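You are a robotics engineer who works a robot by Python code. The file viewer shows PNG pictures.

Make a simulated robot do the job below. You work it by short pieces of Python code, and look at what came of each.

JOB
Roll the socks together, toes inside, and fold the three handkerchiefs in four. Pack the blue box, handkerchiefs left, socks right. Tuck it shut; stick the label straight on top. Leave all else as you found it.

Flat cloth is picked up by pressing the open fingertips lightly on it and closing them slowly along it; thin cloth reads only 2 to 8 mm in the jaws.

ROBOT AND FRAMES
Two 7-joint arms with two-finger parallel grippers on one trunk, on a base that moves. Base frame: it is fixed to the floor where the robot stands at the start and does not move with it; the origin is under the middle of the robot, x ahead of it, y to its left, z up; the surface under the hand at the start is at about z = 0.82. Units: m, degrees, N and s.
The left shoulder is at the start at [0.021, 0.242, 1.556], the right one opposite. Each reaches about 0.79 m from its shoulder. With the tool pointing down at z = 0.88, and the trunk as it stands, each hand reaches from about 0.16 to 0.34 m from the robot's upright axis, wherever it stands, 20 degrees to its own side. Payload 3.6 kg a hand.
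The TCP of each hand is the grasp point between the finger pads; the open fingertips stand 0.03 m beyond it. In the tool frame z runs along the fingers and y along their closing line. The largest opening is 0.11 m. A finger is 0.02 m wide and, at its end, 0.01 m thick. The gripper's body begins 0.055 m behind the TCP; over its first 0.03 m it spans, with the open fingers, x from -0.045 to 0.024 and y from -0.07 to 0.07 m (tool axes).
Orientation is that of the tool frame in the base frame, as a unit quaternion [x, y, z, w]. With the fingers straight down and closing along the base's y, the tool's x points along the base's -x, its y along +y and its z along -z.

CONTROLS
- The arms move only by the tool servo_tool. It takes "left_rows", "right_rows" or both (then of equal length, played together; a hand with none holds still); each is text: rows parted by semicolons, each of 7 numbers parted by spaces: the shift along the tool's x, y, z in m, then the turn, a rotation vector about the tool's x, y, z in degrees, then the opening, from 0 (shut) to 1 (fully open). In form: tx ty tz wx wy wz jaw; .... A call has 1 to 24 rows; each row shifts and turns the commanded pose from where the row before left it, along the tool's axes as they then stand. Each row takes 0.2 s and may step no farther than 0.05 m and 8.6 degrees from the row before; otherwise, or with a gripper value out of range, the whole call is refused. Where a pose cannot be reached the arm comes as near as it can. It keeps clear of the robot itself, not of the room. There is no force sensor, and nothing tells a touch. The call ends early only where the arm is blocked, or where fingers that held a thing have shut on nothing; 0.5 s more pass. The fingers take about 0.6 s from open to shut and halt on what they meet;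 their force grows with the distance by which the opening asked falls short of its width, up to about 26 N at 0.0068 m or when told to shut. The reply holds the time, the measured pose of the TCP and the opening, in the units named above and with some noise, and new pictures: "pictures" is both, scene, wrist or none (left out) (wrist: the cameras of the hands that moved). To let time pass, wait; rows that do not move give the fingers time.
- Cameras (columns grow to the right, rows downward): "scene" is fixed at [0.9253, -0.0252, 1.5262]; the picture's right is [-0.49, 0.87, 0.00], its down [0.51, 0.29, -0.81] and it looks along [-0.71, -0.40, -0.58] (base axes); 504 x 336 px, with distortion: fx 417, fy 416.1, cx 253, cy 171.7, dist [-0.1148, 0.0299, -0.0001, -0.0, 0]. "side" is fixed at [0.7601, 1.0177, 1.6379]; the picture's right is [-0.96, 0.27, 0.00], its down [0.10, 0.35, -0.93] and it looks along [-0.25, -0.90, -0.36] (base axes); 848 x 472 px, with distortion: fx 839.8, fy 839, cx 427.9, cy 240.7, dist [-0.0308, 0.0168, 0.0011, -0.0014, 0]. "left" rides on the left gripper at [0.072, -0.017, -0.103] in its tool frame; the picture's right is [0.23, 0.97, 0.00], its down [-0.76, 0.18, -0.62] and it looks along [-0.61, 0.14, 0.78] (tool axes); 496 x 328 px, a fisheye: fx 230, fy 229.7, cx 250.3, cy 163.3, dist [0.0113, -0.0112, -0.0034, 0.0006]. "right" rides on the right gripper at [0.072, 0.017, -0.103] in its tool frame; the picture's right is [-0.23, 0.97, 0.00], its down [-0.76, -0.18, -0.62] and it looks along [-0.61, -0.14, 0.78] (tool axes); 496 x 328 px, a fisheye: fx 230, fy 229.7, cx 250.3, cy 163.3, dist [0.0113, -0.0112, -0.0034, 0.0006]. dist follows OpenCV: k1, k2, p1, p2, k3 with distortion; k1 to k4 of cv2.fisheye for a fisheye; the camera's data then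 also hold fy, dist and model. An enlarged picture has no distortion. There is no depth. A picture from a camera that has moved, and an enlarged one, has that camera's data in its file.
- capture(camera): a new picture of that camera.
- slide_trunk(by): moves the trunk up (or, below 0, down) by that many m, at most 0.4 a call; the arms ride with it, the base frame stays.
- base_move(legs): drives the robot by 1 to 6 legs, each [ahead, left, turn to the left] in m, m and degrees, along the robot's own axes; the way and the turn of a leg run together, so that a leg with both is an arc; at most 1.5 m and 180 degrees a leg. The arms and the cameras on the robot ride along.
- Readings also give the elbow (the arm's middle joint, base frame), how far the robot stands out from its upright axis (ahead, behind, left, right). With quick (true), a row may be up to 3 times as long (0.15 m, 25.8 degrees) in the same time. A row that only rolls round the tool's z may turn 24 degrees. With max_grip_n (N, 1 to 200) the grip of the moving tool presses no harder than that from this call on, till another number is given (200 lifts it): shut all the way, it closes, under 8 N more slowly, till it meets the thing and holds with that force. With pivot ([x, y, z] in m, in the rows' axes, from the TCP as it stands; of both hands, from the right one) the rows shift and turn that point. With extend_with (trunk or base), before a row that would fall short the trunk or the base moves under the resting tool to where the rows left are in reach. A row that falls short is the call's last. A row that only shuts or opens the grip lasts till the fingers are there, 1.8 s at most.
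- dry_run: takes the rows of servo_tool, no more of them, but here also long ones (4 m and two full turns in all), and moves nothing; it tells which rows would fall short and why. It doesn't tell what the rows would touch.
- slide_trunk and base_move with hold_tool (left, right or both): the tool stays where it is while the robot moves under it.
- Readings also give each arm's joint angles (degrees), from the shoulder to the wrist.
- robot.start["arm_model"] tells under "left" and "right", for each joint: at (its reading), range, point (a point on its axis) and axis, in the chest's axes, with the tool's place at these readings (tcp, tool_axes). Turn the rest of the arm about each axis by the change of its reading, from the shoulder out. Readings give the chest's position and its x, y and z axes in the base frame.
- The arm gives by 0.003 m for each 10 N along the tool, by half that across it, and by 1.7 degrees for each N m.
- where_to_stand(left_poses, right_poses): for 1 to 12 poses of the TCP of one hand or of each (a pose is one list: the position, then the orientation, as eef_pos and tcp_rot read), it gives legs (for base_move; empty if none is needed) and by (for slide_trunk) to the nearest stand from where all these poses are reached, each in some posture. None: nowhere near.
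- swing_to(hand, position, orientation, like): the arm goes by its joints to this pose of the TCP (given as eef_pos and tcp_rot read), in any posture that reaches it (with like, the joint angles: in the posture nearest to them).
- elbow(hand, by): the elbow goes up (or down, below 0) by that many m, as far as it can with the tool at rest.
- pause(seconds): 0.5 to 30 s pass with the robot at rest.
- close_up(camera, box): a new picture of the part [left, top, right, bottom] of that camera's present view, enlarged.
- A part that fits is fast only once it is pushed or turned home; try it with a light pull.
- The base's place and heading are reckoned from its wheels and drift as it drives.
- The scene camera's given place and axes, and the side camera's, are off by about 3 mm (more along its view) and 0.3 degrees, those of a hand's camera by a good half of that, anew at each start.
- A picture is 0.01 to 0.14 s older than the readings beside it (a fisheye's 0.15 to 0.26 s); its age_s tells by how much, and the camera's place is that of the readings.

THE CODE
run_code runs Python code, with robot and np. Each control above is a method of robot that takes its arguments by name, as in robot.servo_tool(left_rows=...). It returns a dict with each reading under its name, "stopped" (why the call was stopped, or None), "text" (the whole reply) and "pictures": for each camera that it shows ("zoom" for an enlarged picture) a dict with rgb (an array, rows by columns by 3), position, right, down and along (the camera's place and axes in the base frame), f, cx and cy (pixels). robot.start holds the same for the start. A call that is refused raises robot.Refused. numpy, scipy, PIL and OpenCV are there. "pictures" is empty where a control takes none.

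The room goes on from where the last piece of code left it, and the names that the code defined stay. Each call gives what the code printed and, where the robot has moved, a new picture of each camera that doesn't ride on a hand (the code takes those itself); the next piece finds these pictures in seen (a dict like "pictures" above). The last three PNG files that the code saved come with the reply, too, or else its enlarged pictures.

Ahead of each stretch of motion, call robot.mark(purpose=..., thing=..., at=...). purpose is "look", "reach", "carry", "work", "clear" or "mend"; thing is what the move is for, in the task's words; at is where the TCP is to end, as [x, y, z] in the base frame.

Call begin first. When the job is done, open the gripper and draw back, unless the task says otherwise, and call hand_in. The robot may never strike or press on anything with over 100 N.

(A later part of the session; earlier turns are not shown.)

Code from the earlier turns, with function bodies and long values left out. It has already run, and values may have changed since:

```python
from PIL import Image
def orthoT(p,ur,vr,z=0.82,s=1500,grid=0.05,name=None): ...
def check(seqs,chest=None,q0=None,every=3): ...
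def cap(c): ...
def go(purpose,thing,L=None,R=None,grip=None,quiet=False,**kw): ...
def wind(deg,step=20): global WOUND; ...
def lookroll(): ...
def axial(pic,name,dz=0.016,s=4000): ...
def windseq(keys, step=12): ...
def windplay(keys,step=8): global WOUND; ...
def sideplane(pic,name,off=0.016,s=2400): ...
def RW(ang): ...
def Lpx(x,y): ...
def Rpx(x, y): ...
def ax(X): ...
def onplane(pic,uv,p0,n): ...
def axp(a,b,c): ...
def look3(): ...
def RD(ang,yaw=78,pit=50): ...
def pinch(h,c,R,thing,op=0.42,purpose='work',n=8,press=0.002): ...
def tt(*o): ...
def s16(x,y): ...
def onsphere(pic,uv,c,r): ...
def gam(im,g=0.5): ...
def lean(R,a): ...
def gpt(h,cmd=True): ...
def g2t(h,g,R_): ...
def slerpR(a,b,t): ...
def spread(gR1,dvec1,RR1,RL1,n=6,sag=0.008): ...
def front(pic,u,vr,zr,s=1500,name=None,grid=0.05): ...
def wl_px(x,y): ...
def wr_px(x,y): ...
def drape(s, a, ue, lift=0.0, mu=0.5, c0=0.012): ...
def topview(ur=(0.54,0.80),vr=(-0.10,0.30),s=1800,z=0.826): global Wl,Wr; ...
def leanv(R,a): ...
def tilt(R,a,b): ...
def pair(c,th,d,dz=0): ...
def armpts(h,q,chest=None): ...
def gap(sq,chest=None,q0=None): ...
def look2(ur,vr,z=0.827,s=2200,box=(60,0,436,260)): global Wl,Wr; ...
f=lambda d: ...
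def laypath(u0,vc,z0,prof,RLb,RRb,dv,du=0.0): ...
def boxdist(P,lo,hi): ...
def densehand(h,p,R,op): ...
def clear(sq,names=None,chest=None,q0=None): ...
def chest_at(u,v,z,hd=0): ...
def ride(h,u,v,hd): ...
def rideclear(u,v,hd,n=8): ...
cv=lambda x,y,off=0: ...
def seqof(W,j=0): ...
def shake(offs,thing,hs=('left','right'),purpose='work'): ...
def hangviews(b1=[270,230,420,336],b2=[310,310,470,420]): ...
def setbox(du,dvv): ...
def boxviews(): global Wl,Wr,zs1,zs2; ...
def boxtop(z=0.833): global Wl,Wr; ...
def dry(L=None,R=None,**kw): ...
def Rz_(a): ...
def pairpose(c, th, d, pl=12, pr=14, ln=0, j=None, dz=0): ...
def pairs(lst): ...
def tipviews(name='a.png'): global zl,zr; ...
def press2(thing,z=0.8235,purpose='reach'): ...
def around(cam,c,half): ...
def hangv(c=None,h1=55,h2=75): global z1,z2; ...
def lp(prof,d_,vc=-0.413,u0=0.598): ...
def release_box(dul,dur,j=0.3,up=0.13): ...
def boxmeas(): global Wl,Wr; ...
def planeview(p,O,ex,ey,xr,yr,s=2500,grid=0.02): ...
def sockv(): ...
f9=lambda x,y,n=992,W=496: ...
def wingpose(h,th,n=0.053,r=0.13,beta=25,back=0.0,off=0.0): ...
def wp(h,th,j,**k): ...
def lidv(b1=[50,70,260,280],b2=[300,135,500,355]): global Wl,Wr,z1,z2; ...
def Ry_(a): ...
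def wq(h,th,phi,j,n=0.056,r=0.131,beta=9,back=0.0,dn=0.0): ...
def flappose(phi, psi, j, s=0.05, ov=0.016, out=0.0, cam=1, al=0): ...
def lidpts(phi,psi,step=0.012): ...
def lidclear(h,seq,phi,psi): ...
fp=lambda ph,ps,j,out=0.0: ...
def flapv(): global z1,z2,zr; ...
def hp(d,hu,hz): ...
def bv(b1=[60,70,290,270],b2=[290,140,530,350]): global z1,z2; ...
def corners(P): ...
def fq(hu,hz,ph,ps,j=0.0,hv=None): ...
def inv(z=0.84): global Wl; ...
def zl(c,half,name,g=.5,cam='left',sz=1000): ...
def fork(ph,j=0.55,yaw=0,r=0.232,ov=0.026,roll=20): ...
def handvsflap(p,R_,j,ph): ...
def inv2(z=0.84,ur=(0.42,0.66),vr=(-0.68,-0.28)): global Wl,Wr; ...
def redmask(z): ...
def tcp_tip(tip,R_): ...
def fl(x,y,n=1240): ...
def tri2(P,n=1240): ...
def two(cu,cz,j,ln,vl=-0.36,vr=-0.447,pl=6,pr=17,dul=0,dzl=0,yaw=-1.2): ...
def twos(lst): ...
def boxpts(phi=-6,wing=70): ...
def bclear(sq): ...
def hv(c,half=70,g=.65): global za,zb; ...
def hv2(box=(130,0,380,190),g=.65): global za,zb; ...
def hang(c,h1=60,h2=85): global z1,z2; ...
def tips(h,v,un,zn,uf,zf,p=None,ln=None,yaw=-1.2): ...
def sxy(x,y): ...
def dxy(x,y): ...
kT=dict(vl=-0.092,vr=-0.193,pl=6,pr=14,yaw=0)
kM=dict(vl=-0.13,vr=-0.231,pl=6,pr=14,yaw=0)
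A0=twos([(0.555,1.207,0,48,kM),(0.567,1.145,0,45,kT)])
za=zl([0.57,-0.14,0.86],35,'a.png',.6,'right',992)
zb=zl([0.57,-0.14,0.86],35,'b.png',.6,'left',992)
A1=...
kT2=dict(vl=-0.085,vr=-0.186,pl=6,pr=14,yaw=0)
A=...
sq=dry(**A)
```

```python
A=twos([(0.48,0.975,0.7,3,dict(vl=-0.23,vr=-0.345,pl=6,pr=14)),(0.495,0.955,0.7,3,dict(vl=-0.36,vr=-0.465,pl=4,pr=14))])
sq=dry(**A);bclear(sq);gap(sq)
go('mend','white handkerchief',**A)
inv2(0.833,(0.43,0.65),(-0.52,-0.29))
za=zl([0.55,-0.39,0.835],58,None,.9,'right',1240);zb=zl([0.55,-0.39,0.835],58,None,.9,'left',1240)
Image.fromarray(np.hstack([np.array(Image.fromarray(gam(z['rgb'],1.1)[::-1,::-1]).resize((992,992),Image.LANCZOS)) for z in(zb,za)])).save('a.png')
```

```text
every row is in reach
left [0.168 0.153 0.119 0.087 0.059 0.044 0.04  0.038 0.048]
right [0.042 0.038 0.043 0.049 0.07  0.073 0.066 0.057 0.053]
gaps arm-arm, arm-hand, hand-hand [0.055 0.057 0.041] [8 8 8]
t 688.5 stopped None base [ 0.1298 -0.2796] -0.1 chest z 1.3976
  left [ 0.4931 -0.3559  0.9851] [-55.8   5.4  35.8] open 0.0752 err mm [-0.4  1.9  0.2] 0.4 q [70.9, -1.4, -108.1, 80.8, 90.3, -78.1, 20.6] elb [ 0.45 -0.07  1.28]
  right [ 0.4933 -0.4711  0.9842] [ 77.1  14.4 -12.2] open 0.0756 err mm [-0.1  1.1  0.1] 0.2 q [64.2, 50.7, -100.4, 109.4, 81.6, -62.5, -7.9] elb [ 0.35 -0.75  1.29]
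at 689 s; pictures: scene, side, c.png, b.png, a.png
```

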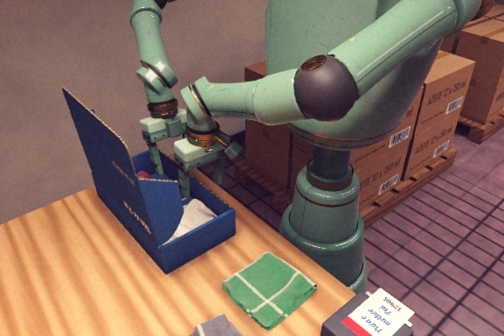

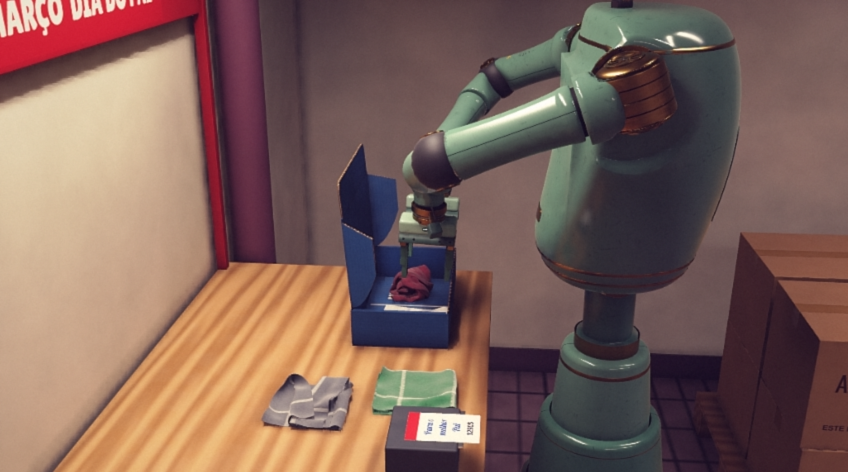

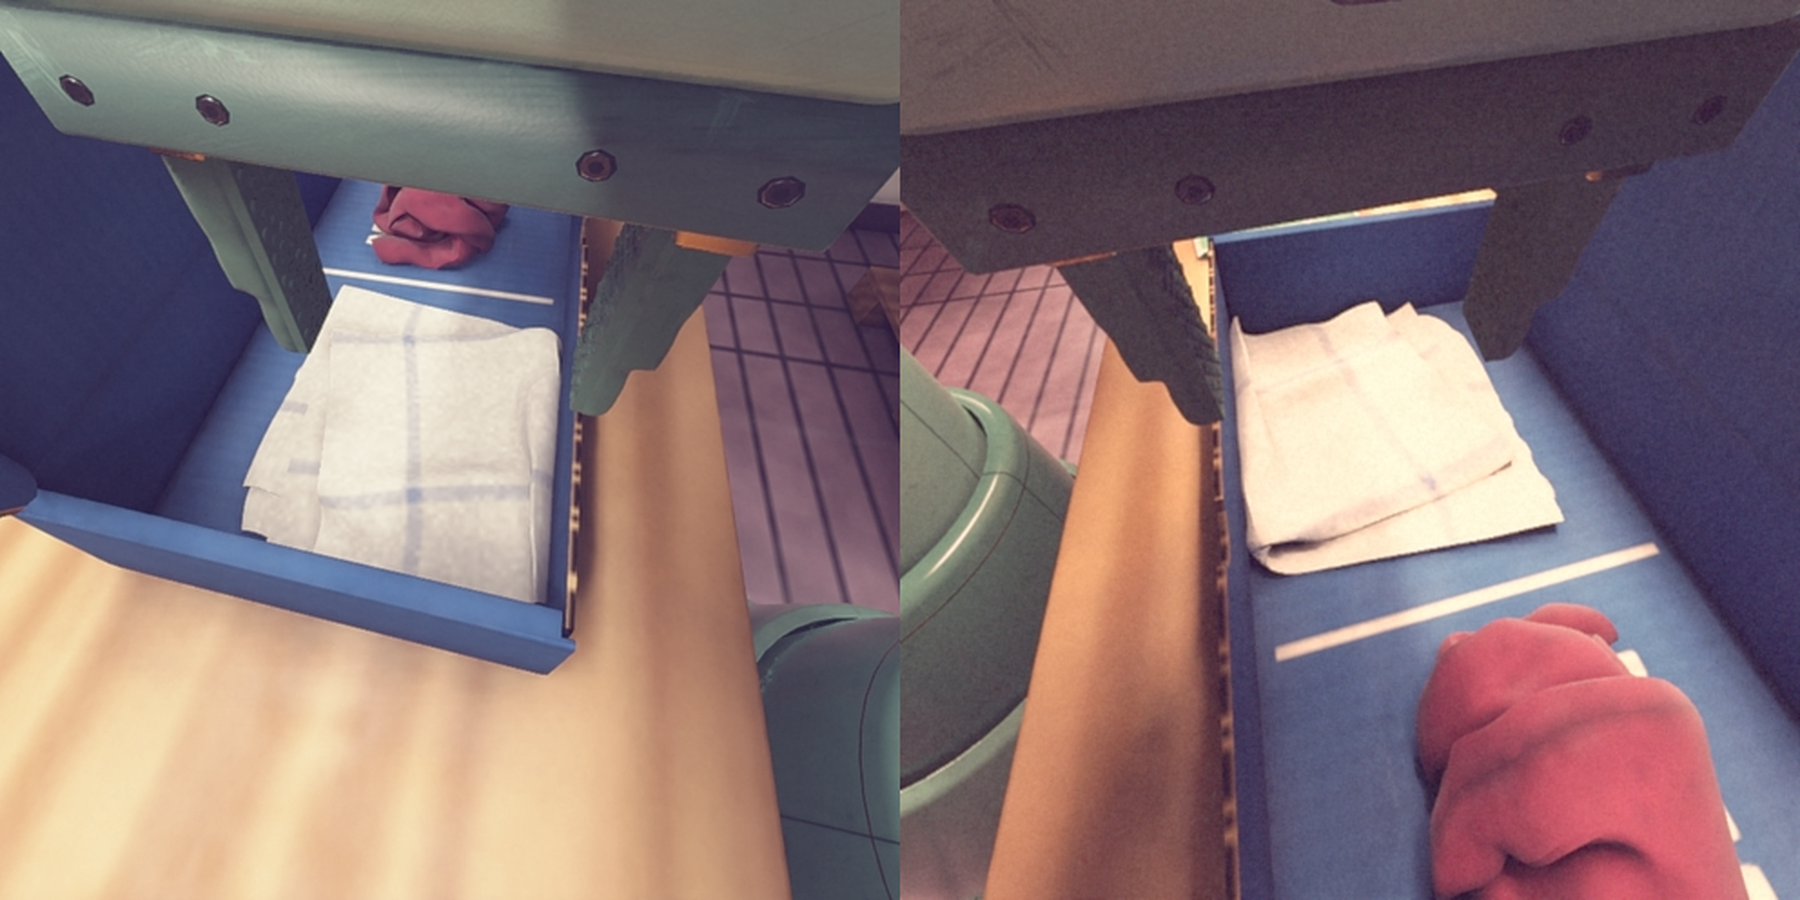

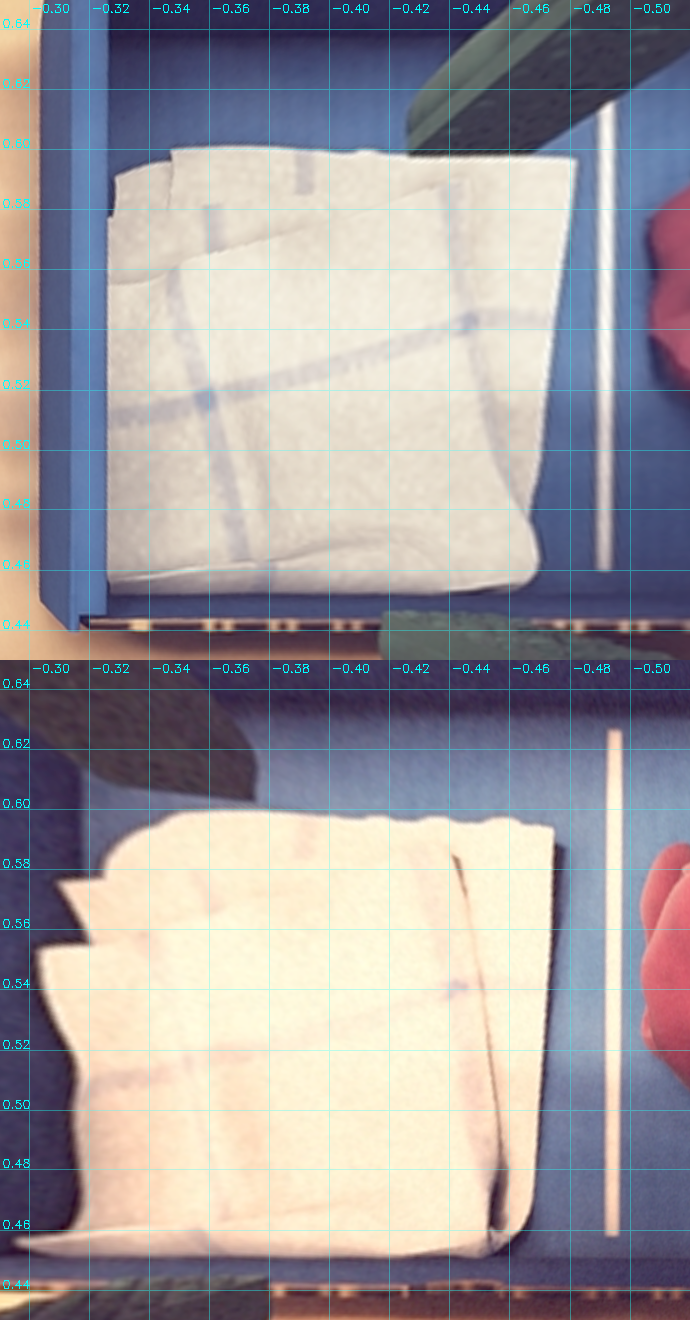

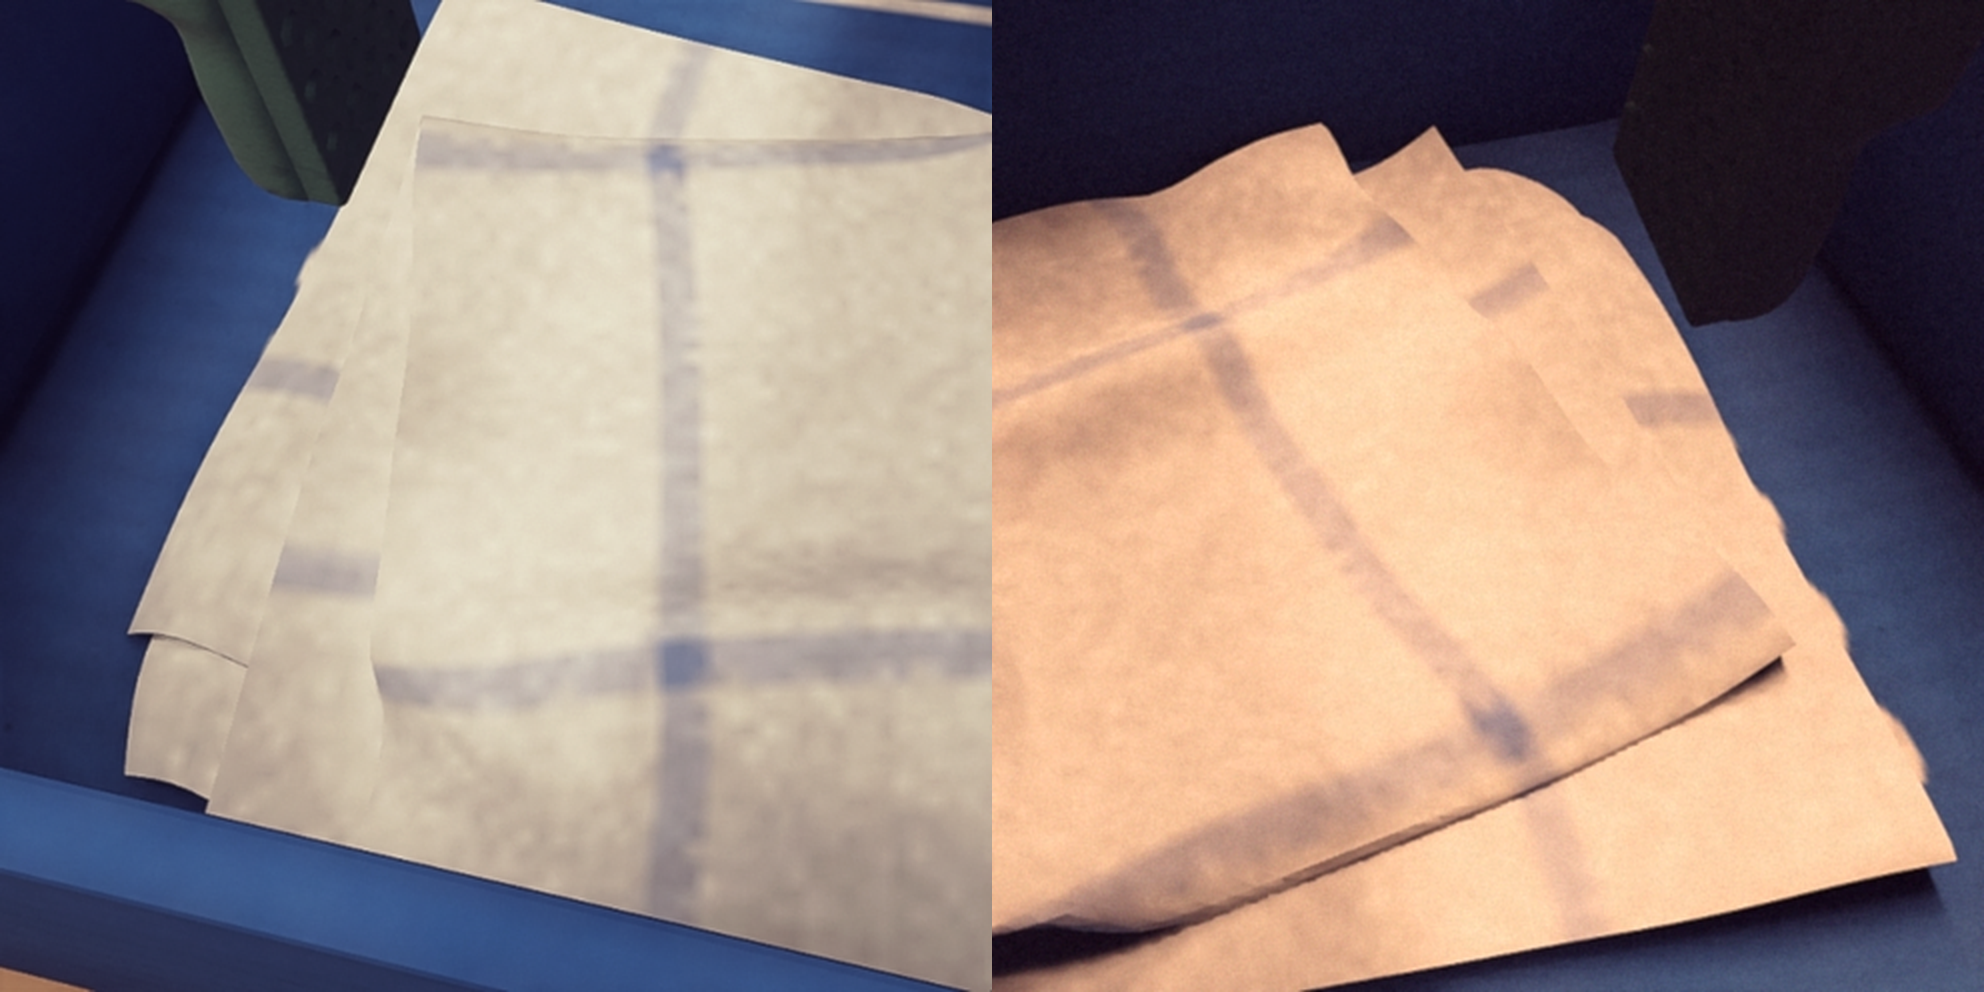

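```python
def tri3(P):  # pixels in the side-by-side picture: (left half),(right half)
    out={}
    for k,(b,a) in P.items():
        out[k],e=tt((za,fl(a[0]-992,a[1],992)),(zb,fl(*b,992)));print(k,np.round(out[k],4),e)
    return out
X=tri3({'up closed':((421,117),(1795,645)),'L4 stripe':((376,683),(1402,232)),'L3 stripe':((279,566),(1542,276)),'L2 stripe':((254,372),(1717,408)),'cross':((684,664),(1203,321)),'cross r':((664,158),(1503,730)),'L3 edge at L2 stripe':((334,384),(1634,411)),'L4 edge at L3 stripe':((376,577),(1479,307))})
for k,uv in{'L4 corner':(1322,123),'L3 corner':(1435,126)}.items(): print(k,onplane(za,fl(uv[0]-992,uv[1],992),[0,-0.319,0],np.array([0,1.,0])))
```

```text
up closed [ 0.5864 -0.4424  0.8402] [0.0015, 0.0015]
L4 stripe [ 0.557  -0.3453  0.8402] [0.001, 0.001]
L3 stripe [ 0.5795 -0.3596  0.837 ] [0.0008, 0.0008]
L2 stripe [ 0.5999 -0.392   0.8314] [0.0009, 0.0009]
cross [ 0.5153 -0.3569  0.8385] [0.0004, 0.0004]
cross r [ 0.5404 -0.4435  0.8376] [0.0015, 0.0015]
L3 edge at L2 stripe [ 0.5843 -0.3912  0.8342] [0.001, 0.001]
L4 edge at L3 stripe [ 0.5659 -0.3619  0.8342] [0.0002, 0.0002]
L4 corner [ 0.5478 -0.319   0.847 ]
L3 corner [ 0.5717 -0.319   0.8412]
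at 689 s; pictures: none, as the robot has not moved
```

```python
vl,vr=-0.356,-0.433
La=[tips('left',vl,0.525,0.89,0.577,0.893,3),tips('left',vl,0.537,0.829,0.585,0.8302,3)]
Ra=[tips('right',vr,0.542,0.89,0.58,0.897,20),tips('right',vr,0.555,0.828,0.590,0.8325,20)]
Lb=[tips('left',vl,0.537,0.829,0.567,0.8305,3),tips('left',vl,0.538,0.831,0.553,0.832,3,3),tips('left',vl,0.541,0.834,0.541,0.834,3,3)]
Rb=[tips('right',vr,0.555,0.828,0.577,0.832,20,8),tips('right',vr,0.556,0.831,0.567,0.833,20,8),tips('right',vr,0.558,0.834,0.558,0.834,20,8)]
sq=dry(L=La+Lb,R=Ra+Rb,vmax=0.025);gap(sq);bclear(sq)
```

```text
left hand would fall short: row 7 (row 7: the arm is stretched; short by 0.006 m and 0.0 degrees; another posture of the arm reaches the last pose; with extend_with the robot looks for a place from which the rows are in reach)
gaps arm-arm, arm-hand, hand-hand [0.039 0.039 0.024] [4 4 7]
left [0.048 0.043 0.035 0.029 0.024 0.021 0.018 0.014 0.018 0.021]
right [0.053 0.048 0.049 0.047 0.035 0.026 0.016 0.01  0.018 0.024]
at 689 s; pictures: scene, side
```

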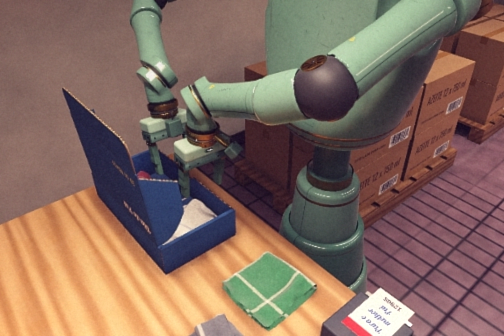

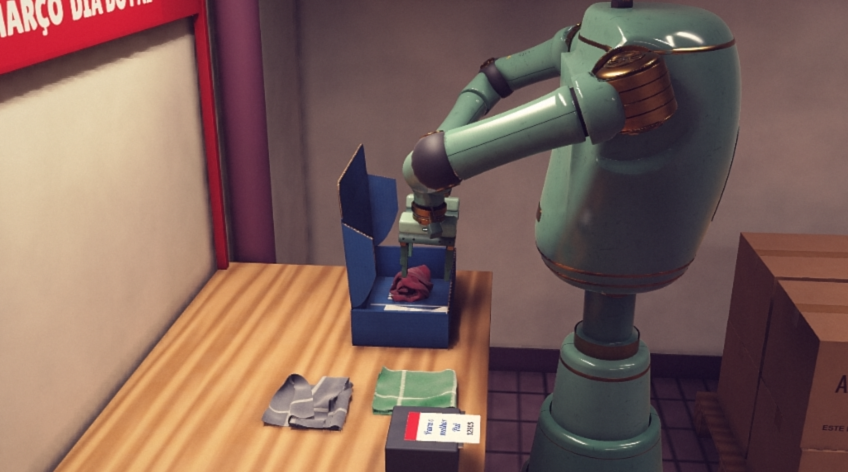

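```python
pl_=8
La=[tips('left',vl,0.525,0.89,0.577,0.893,pl_),tips('left',vl,0.537,0.829,0.585,0.8305,pl_)]
Ra=[tips('right',vr,0.542,0.89,0.58,0.897,17),tips('right',vr,0.555,0.828,0.590,0.8325,17)]
Lb=[tips('left',vl,0.537,0.829,0.567,0.8305,pl_),tips('left',vl,0.538,0.831,0.553,0.832,pl_,3),tips('left',vl,0.541,0.834,0.541,0.834,pl_,3)]
Rb=[tips('right',vr,0.555,0.828,0.577,0.832,17,8),tips('right',vr,0.556,0.831,0.567,0.833,17,8),tips('right',vr,0.558,0.834,0.558,0.834,17,8)]
sq=dry(L=La+Lb,R=Ra+Rb,vmax=0.025);gap(sq);bclear(sq);check(sq,every=7)
```

```text
every row is in reach
gaps arm-arm, arm-hand, hand-hand [0.045 0.045 0.025] [4 4 7]
left [0.048 0.042 0.031 0.021 0.015 0.011 0.008 0.006 0.011 0.014]
right [0.053 0.048 0.049 0.047 0.036 0.027 0.017 0.011 0.019 0.025]
left 0 [ 0.493 -0.358  0.985] [  71.   -2. -108.   80.   91.  -78.   20.] 0.0001 [ 0.45 -0.08  1.28]
left 7 [ 0.56  -0.352  0.863] [  53.  -16. -101.   27.   91.  -59.  -26.] 0.0001 [ 0.39 -0.15  1.21]
left 9 [ 0.54  -0.352  0.865] [  54.  -10. -105.   42.   86.  -59.  -13.] 0.0001 [ 0.4  -0.12  1.21]
left worst 0.0002
right 0 [ 0.493 -0.472  0.984] [  64.   51. -100.  109.   82.  -62.   -8.] 0.0 [ 0.35 -0.75  1.29]
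right 7 [ 0.568 -0.442  0.866] [ 53.  31. -98.  72.  81. -43. -32.] 0.0 [ 0.38 -0.66  1.22]
right 9 [ 0.554 -0.442  0.865] [ 53.  33. -99.  76.  77. -43. -28.] 0.0001 [ 0.37 -0.67  1.22]
right worst 0.0001
at 689 s; pictures: scene, side
```

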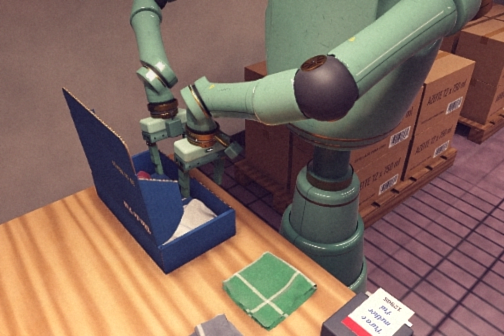

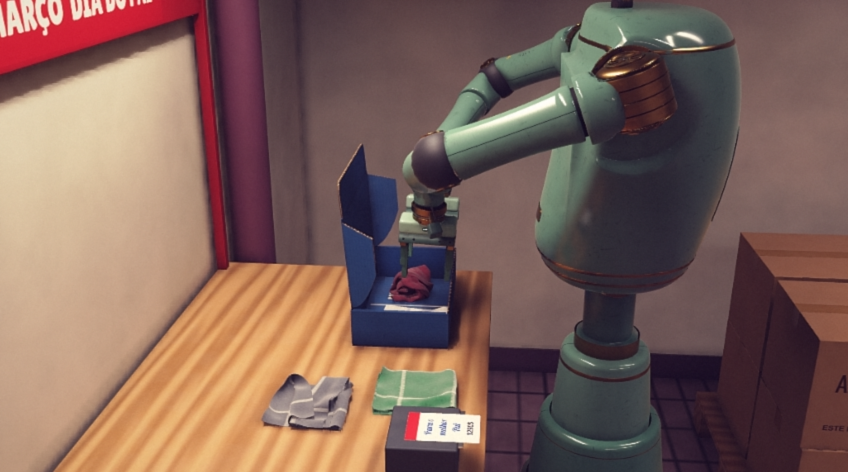

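```python
go('mend','white handkerchief',L=La,R=Ra,vmax=0.02);hv2((150,10,360,170),1.0)
```

```text
t 690.9 stopped None base [ 0.1298 -0.2796] -0.1 chest z 1.3976
  left [ 0.5601 -0.3501  0.8609] [-80.    8.5  11.1] open 0.0469 err mm [-0.   1.7  0.1] 0.5 q [52.3, -15.9, -99.6, 26.3, 90.1, -59.5, -26.7] elb [ 0.38 -0.15  1.21]
  right [ 0.5684 -0.4405  0.8627] [ 65.7  18.5 -24.2] open 0.0345 err mm [-0.2  1.2  1.1] 0.2 q [52.6, 31.0, -97.1, 71.2, 81.9, -43.8, -32.9] elb [ 0.38 -0.66  1.22]
at 691 s; pictures: scene, side, a.png
```

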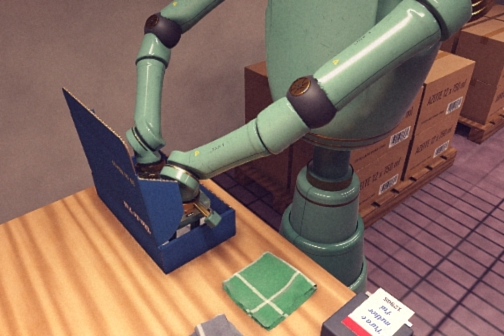

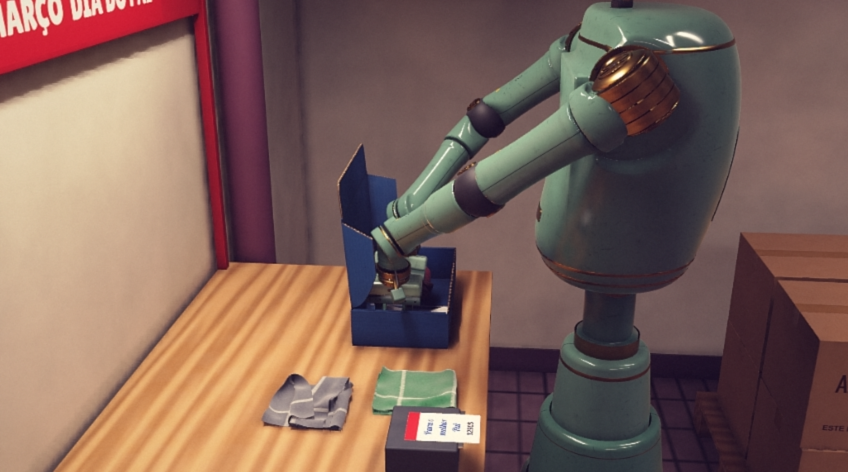

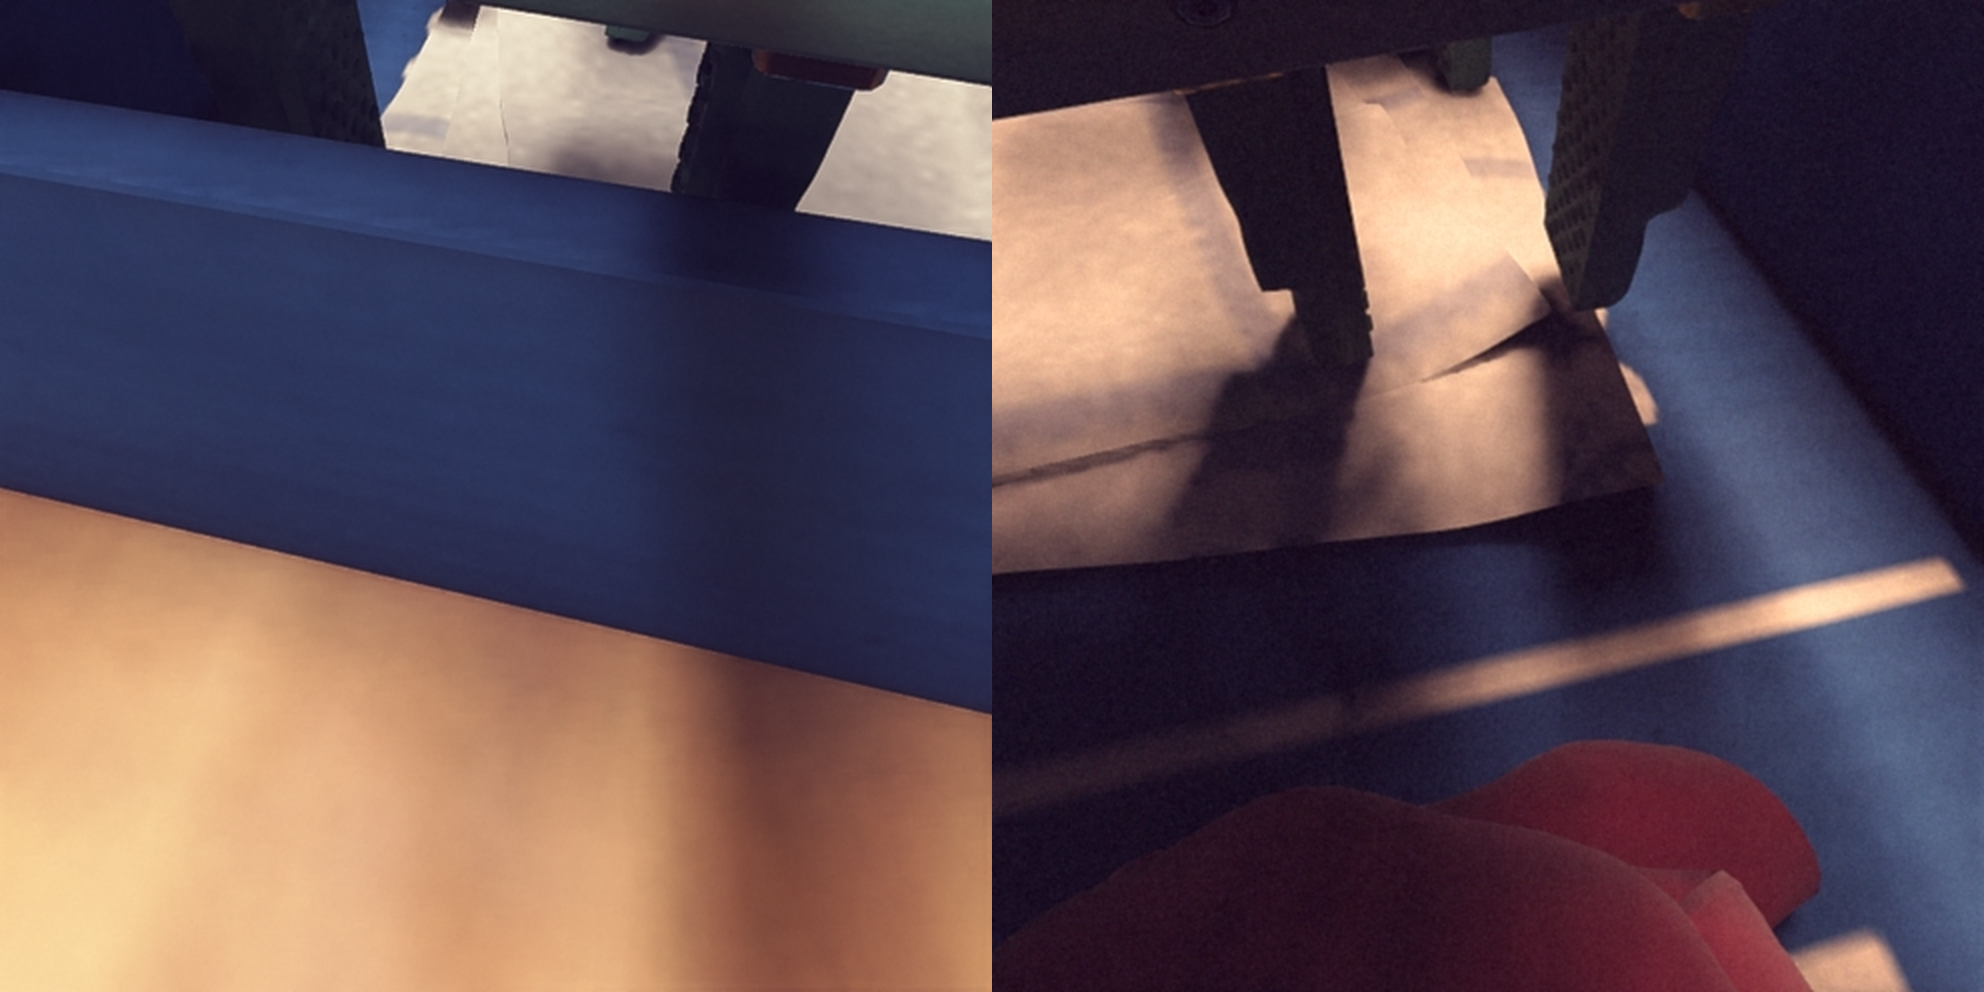

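```python
go('mend','white handkerchief',L=Lb,R=Rb,n=9,ease=False);hv2((150,10,360,170),1.0)
```

```text
t 693.0 stopped None base [ 0.1298 -0.2796] -0.1 chest z 1.3976
  left [ 0.5399 -0.3498  0.8651] [-71.4   8.5  20.1] open 0.0021 err mm [0.4 2.  0. ] 0.1 q [54.0, -9.5, -103.7, 43.0, 84.4, -60.4, -12.7] elb [ 0.4  -0.12  1.21]
  right [ 0.5539 -0.4408  0.8648] [ 64.9  18.7 -25.1] open 0.012 err mm [ 0.1  0.8 -0.5] 0.2 q [52.1, 33.1, -97.6, 75.9, 77.4, -43.7, -28.1] elb [ 0.37 -0.67  1.22]
at 693 s; pictures: scene, side, a.png
```

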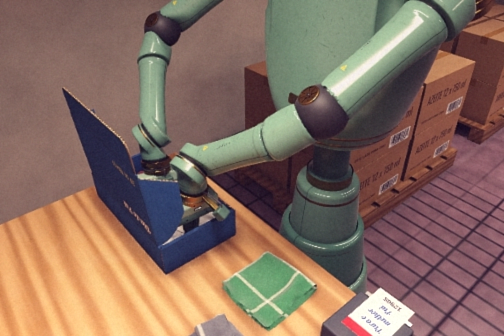

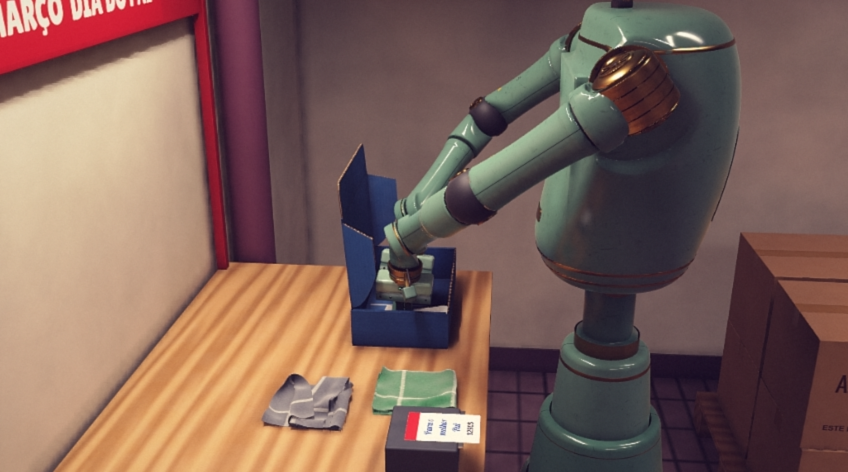

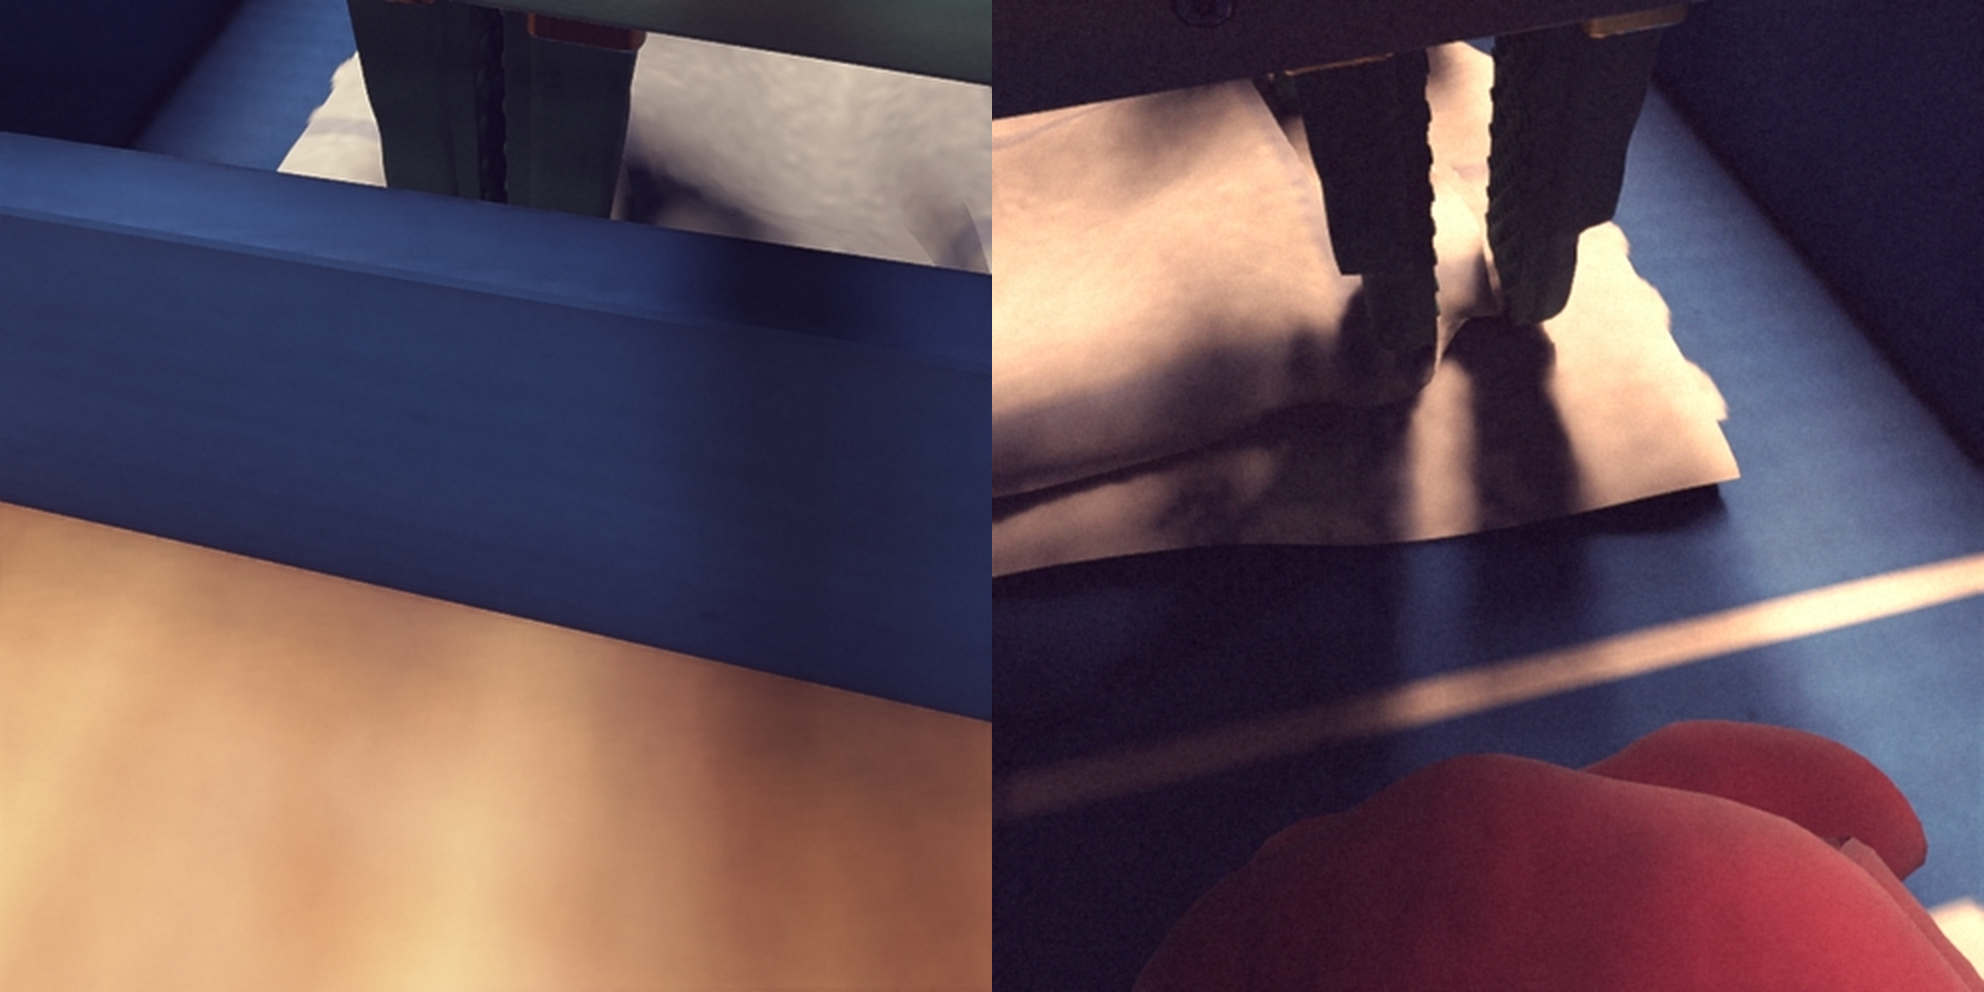

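```python
kw5=dict(vl=-0.365,vr=-0.444,pl=8,pr=17)
A=twos([(0.55,0.862,0.0,6,dict(kw5,vl=-0.358,vr=-0.437,dul=-0.014)),(0.535,0.92,0.0,10,dict(kw5,dul=-0.004))])
go('mend','white handkerchief',**A,vmax=0.02);hv2((140,10,370,185),.9);hang([0.53,-0.40,0.9],36,42)
```

```text
t 694.8 stopped None base [ 0.1298 -0.2796] -0.1 chest z 1.3963
  left [ 0.5264 -0.3593  0.9494] [-40.6  12.7  51.2] open 0.0019 err mm [0.5 1.4 0.1] 0.2 q [66.3, -1.5, -108.6, 73.9, 77.7, -68.7, 15.5] elb [ 0.44 -0.07  1.26]
  right [ 0.5293 -0.4518  0.9485] [ 58.8  19.6 -31.4] open 0.012 err mm [-0.6  0.8  0.2] 0.1 q [58.9, 45.3, -98.3, 100.4, 70.9, -52.9, -11.1] elb [ 0.36 -0.72  1.26]
at 695 s; pictures: scene, side, a.png, c.png
```

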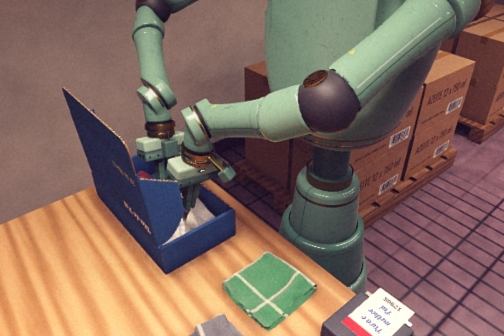

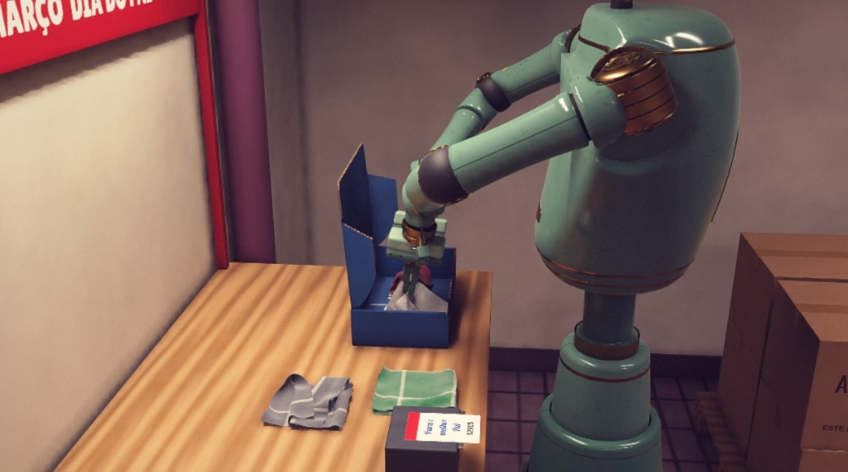

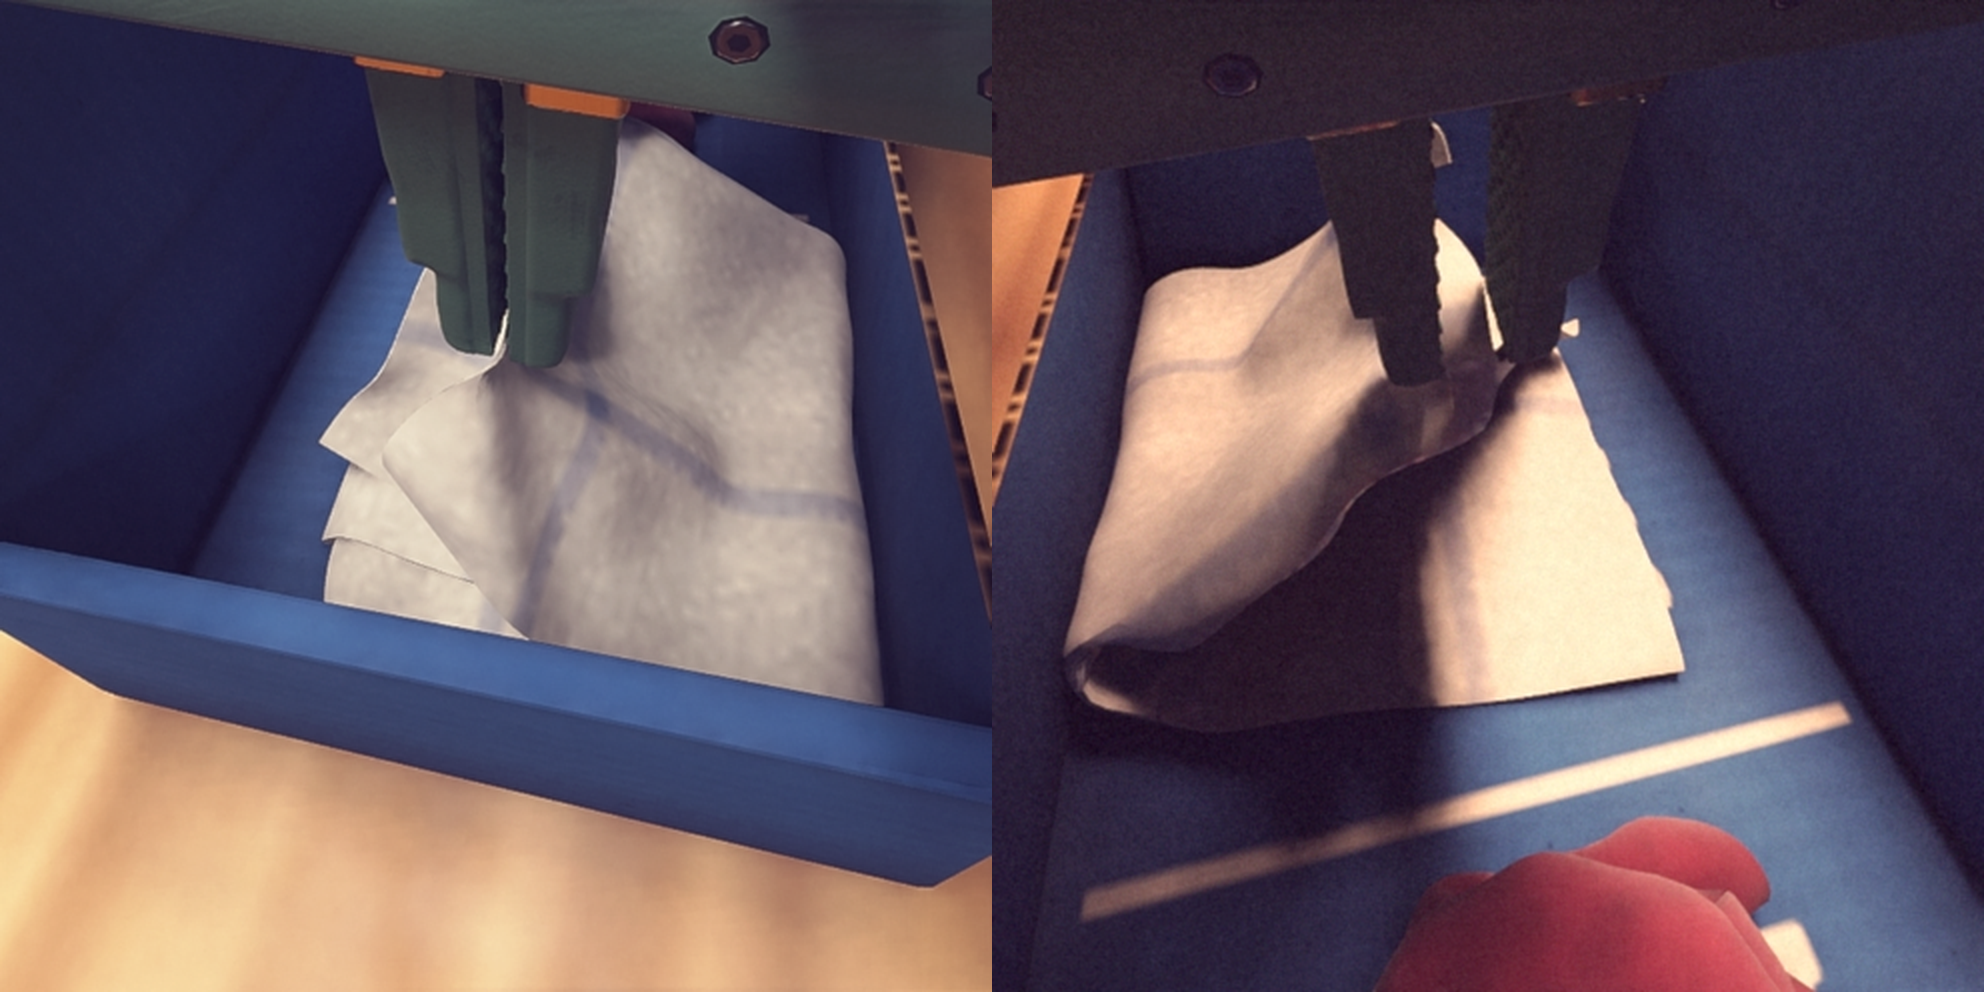

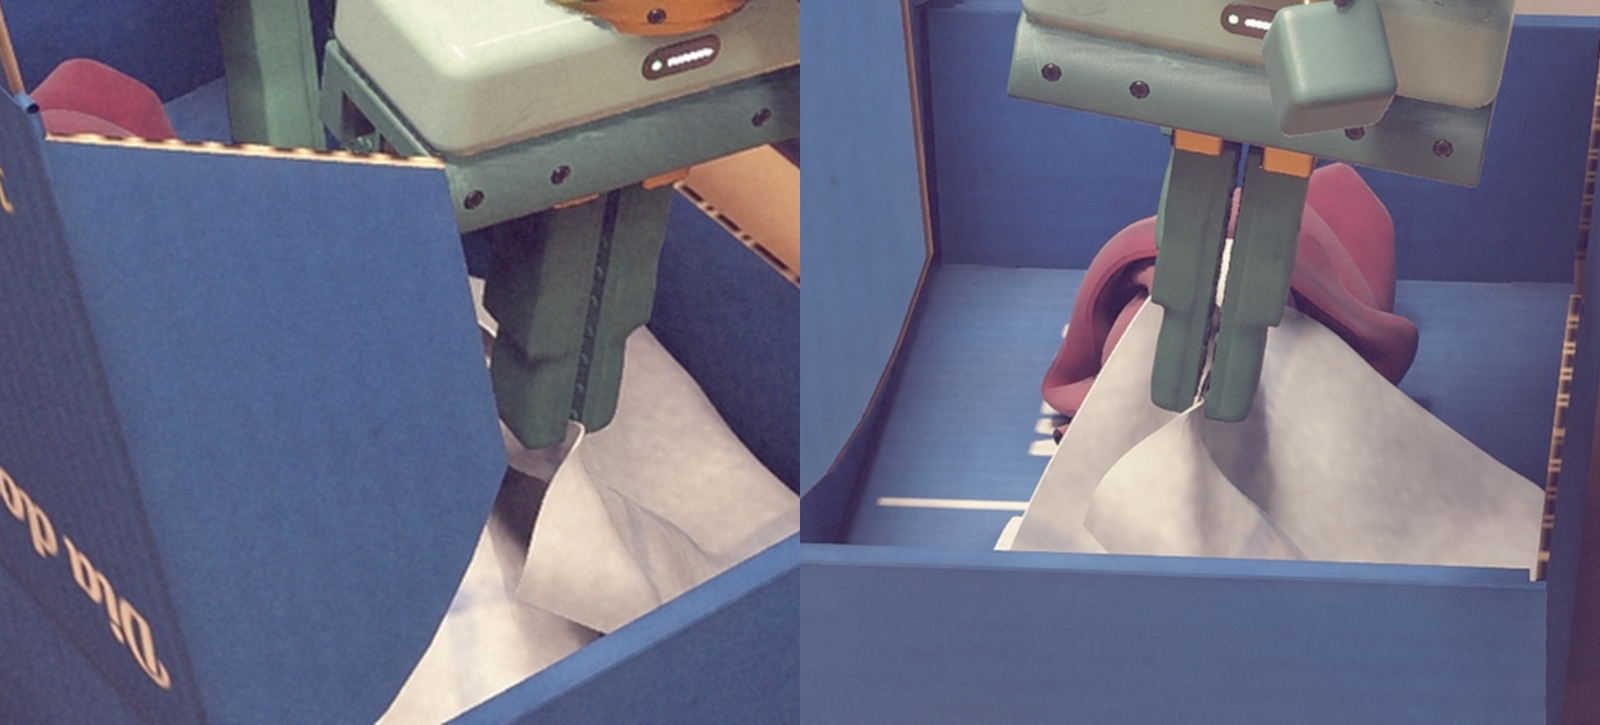

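```python
kw6=dict(vl=-0.387,vr=-0.468,pl=13,pr=12)
A=twos([(0.55,0.897,0.0,14,dict(kw6,vl=-0.38,vr=-0.461,pl=11,pr=14)),(0.577,0.856,0.0,20,kw6)])
sq=dry(**A);gap(sq);bclear(sq)
go('mend','white handkerchief',**A,vmax=0.015);hv2((130,10,380,200),.9)
Image.fromarray(np.hstack([gam(orthoT(W,(0.43,0.65),(-0.52,-0.29),z=0.832,s=3000,grid=0.02),1.0) for W in(zb,za)])).save('b.png');hang([0.55,-0.40,0.87],30,36)
```

```text
every row is in reach
gaps arm-arm, arm-hand, hand-hand [0.048 0.049 0.027] [0 0 0]
left [0.034 0.037 0.037 0.034 0.029]
right [0.059 0.054 0.045 0.034 0.028]
t 696.7 stopped None base [ 0.1298 -0.2796] -0.1 chest z 1.3963
  left [ 0.5679 -0.3784  0.8837] [-35.6  23.8  57.8] open 0.0019 err mm [0.7 1.6 0.2] 0.2 q [56.7, -8.4, -110.1, 51.6, 60.2, -48.7, 5.1] elb [ 0.41 -0.11  1.21]
  right [ 0.5668 -0.4731  0.884 ] [ 30.6  23.1 -60.1] open 0.012 err mm [-0.1  0.9  0.4] 0.2 q [51.1, 39.4, -96.6, 85.8, 51.6, -44.7, -9.6] elb [ 0.36 -0.7   1.23]
at 697 s; pictures: scene, side, a.png, b.png, c.png
```

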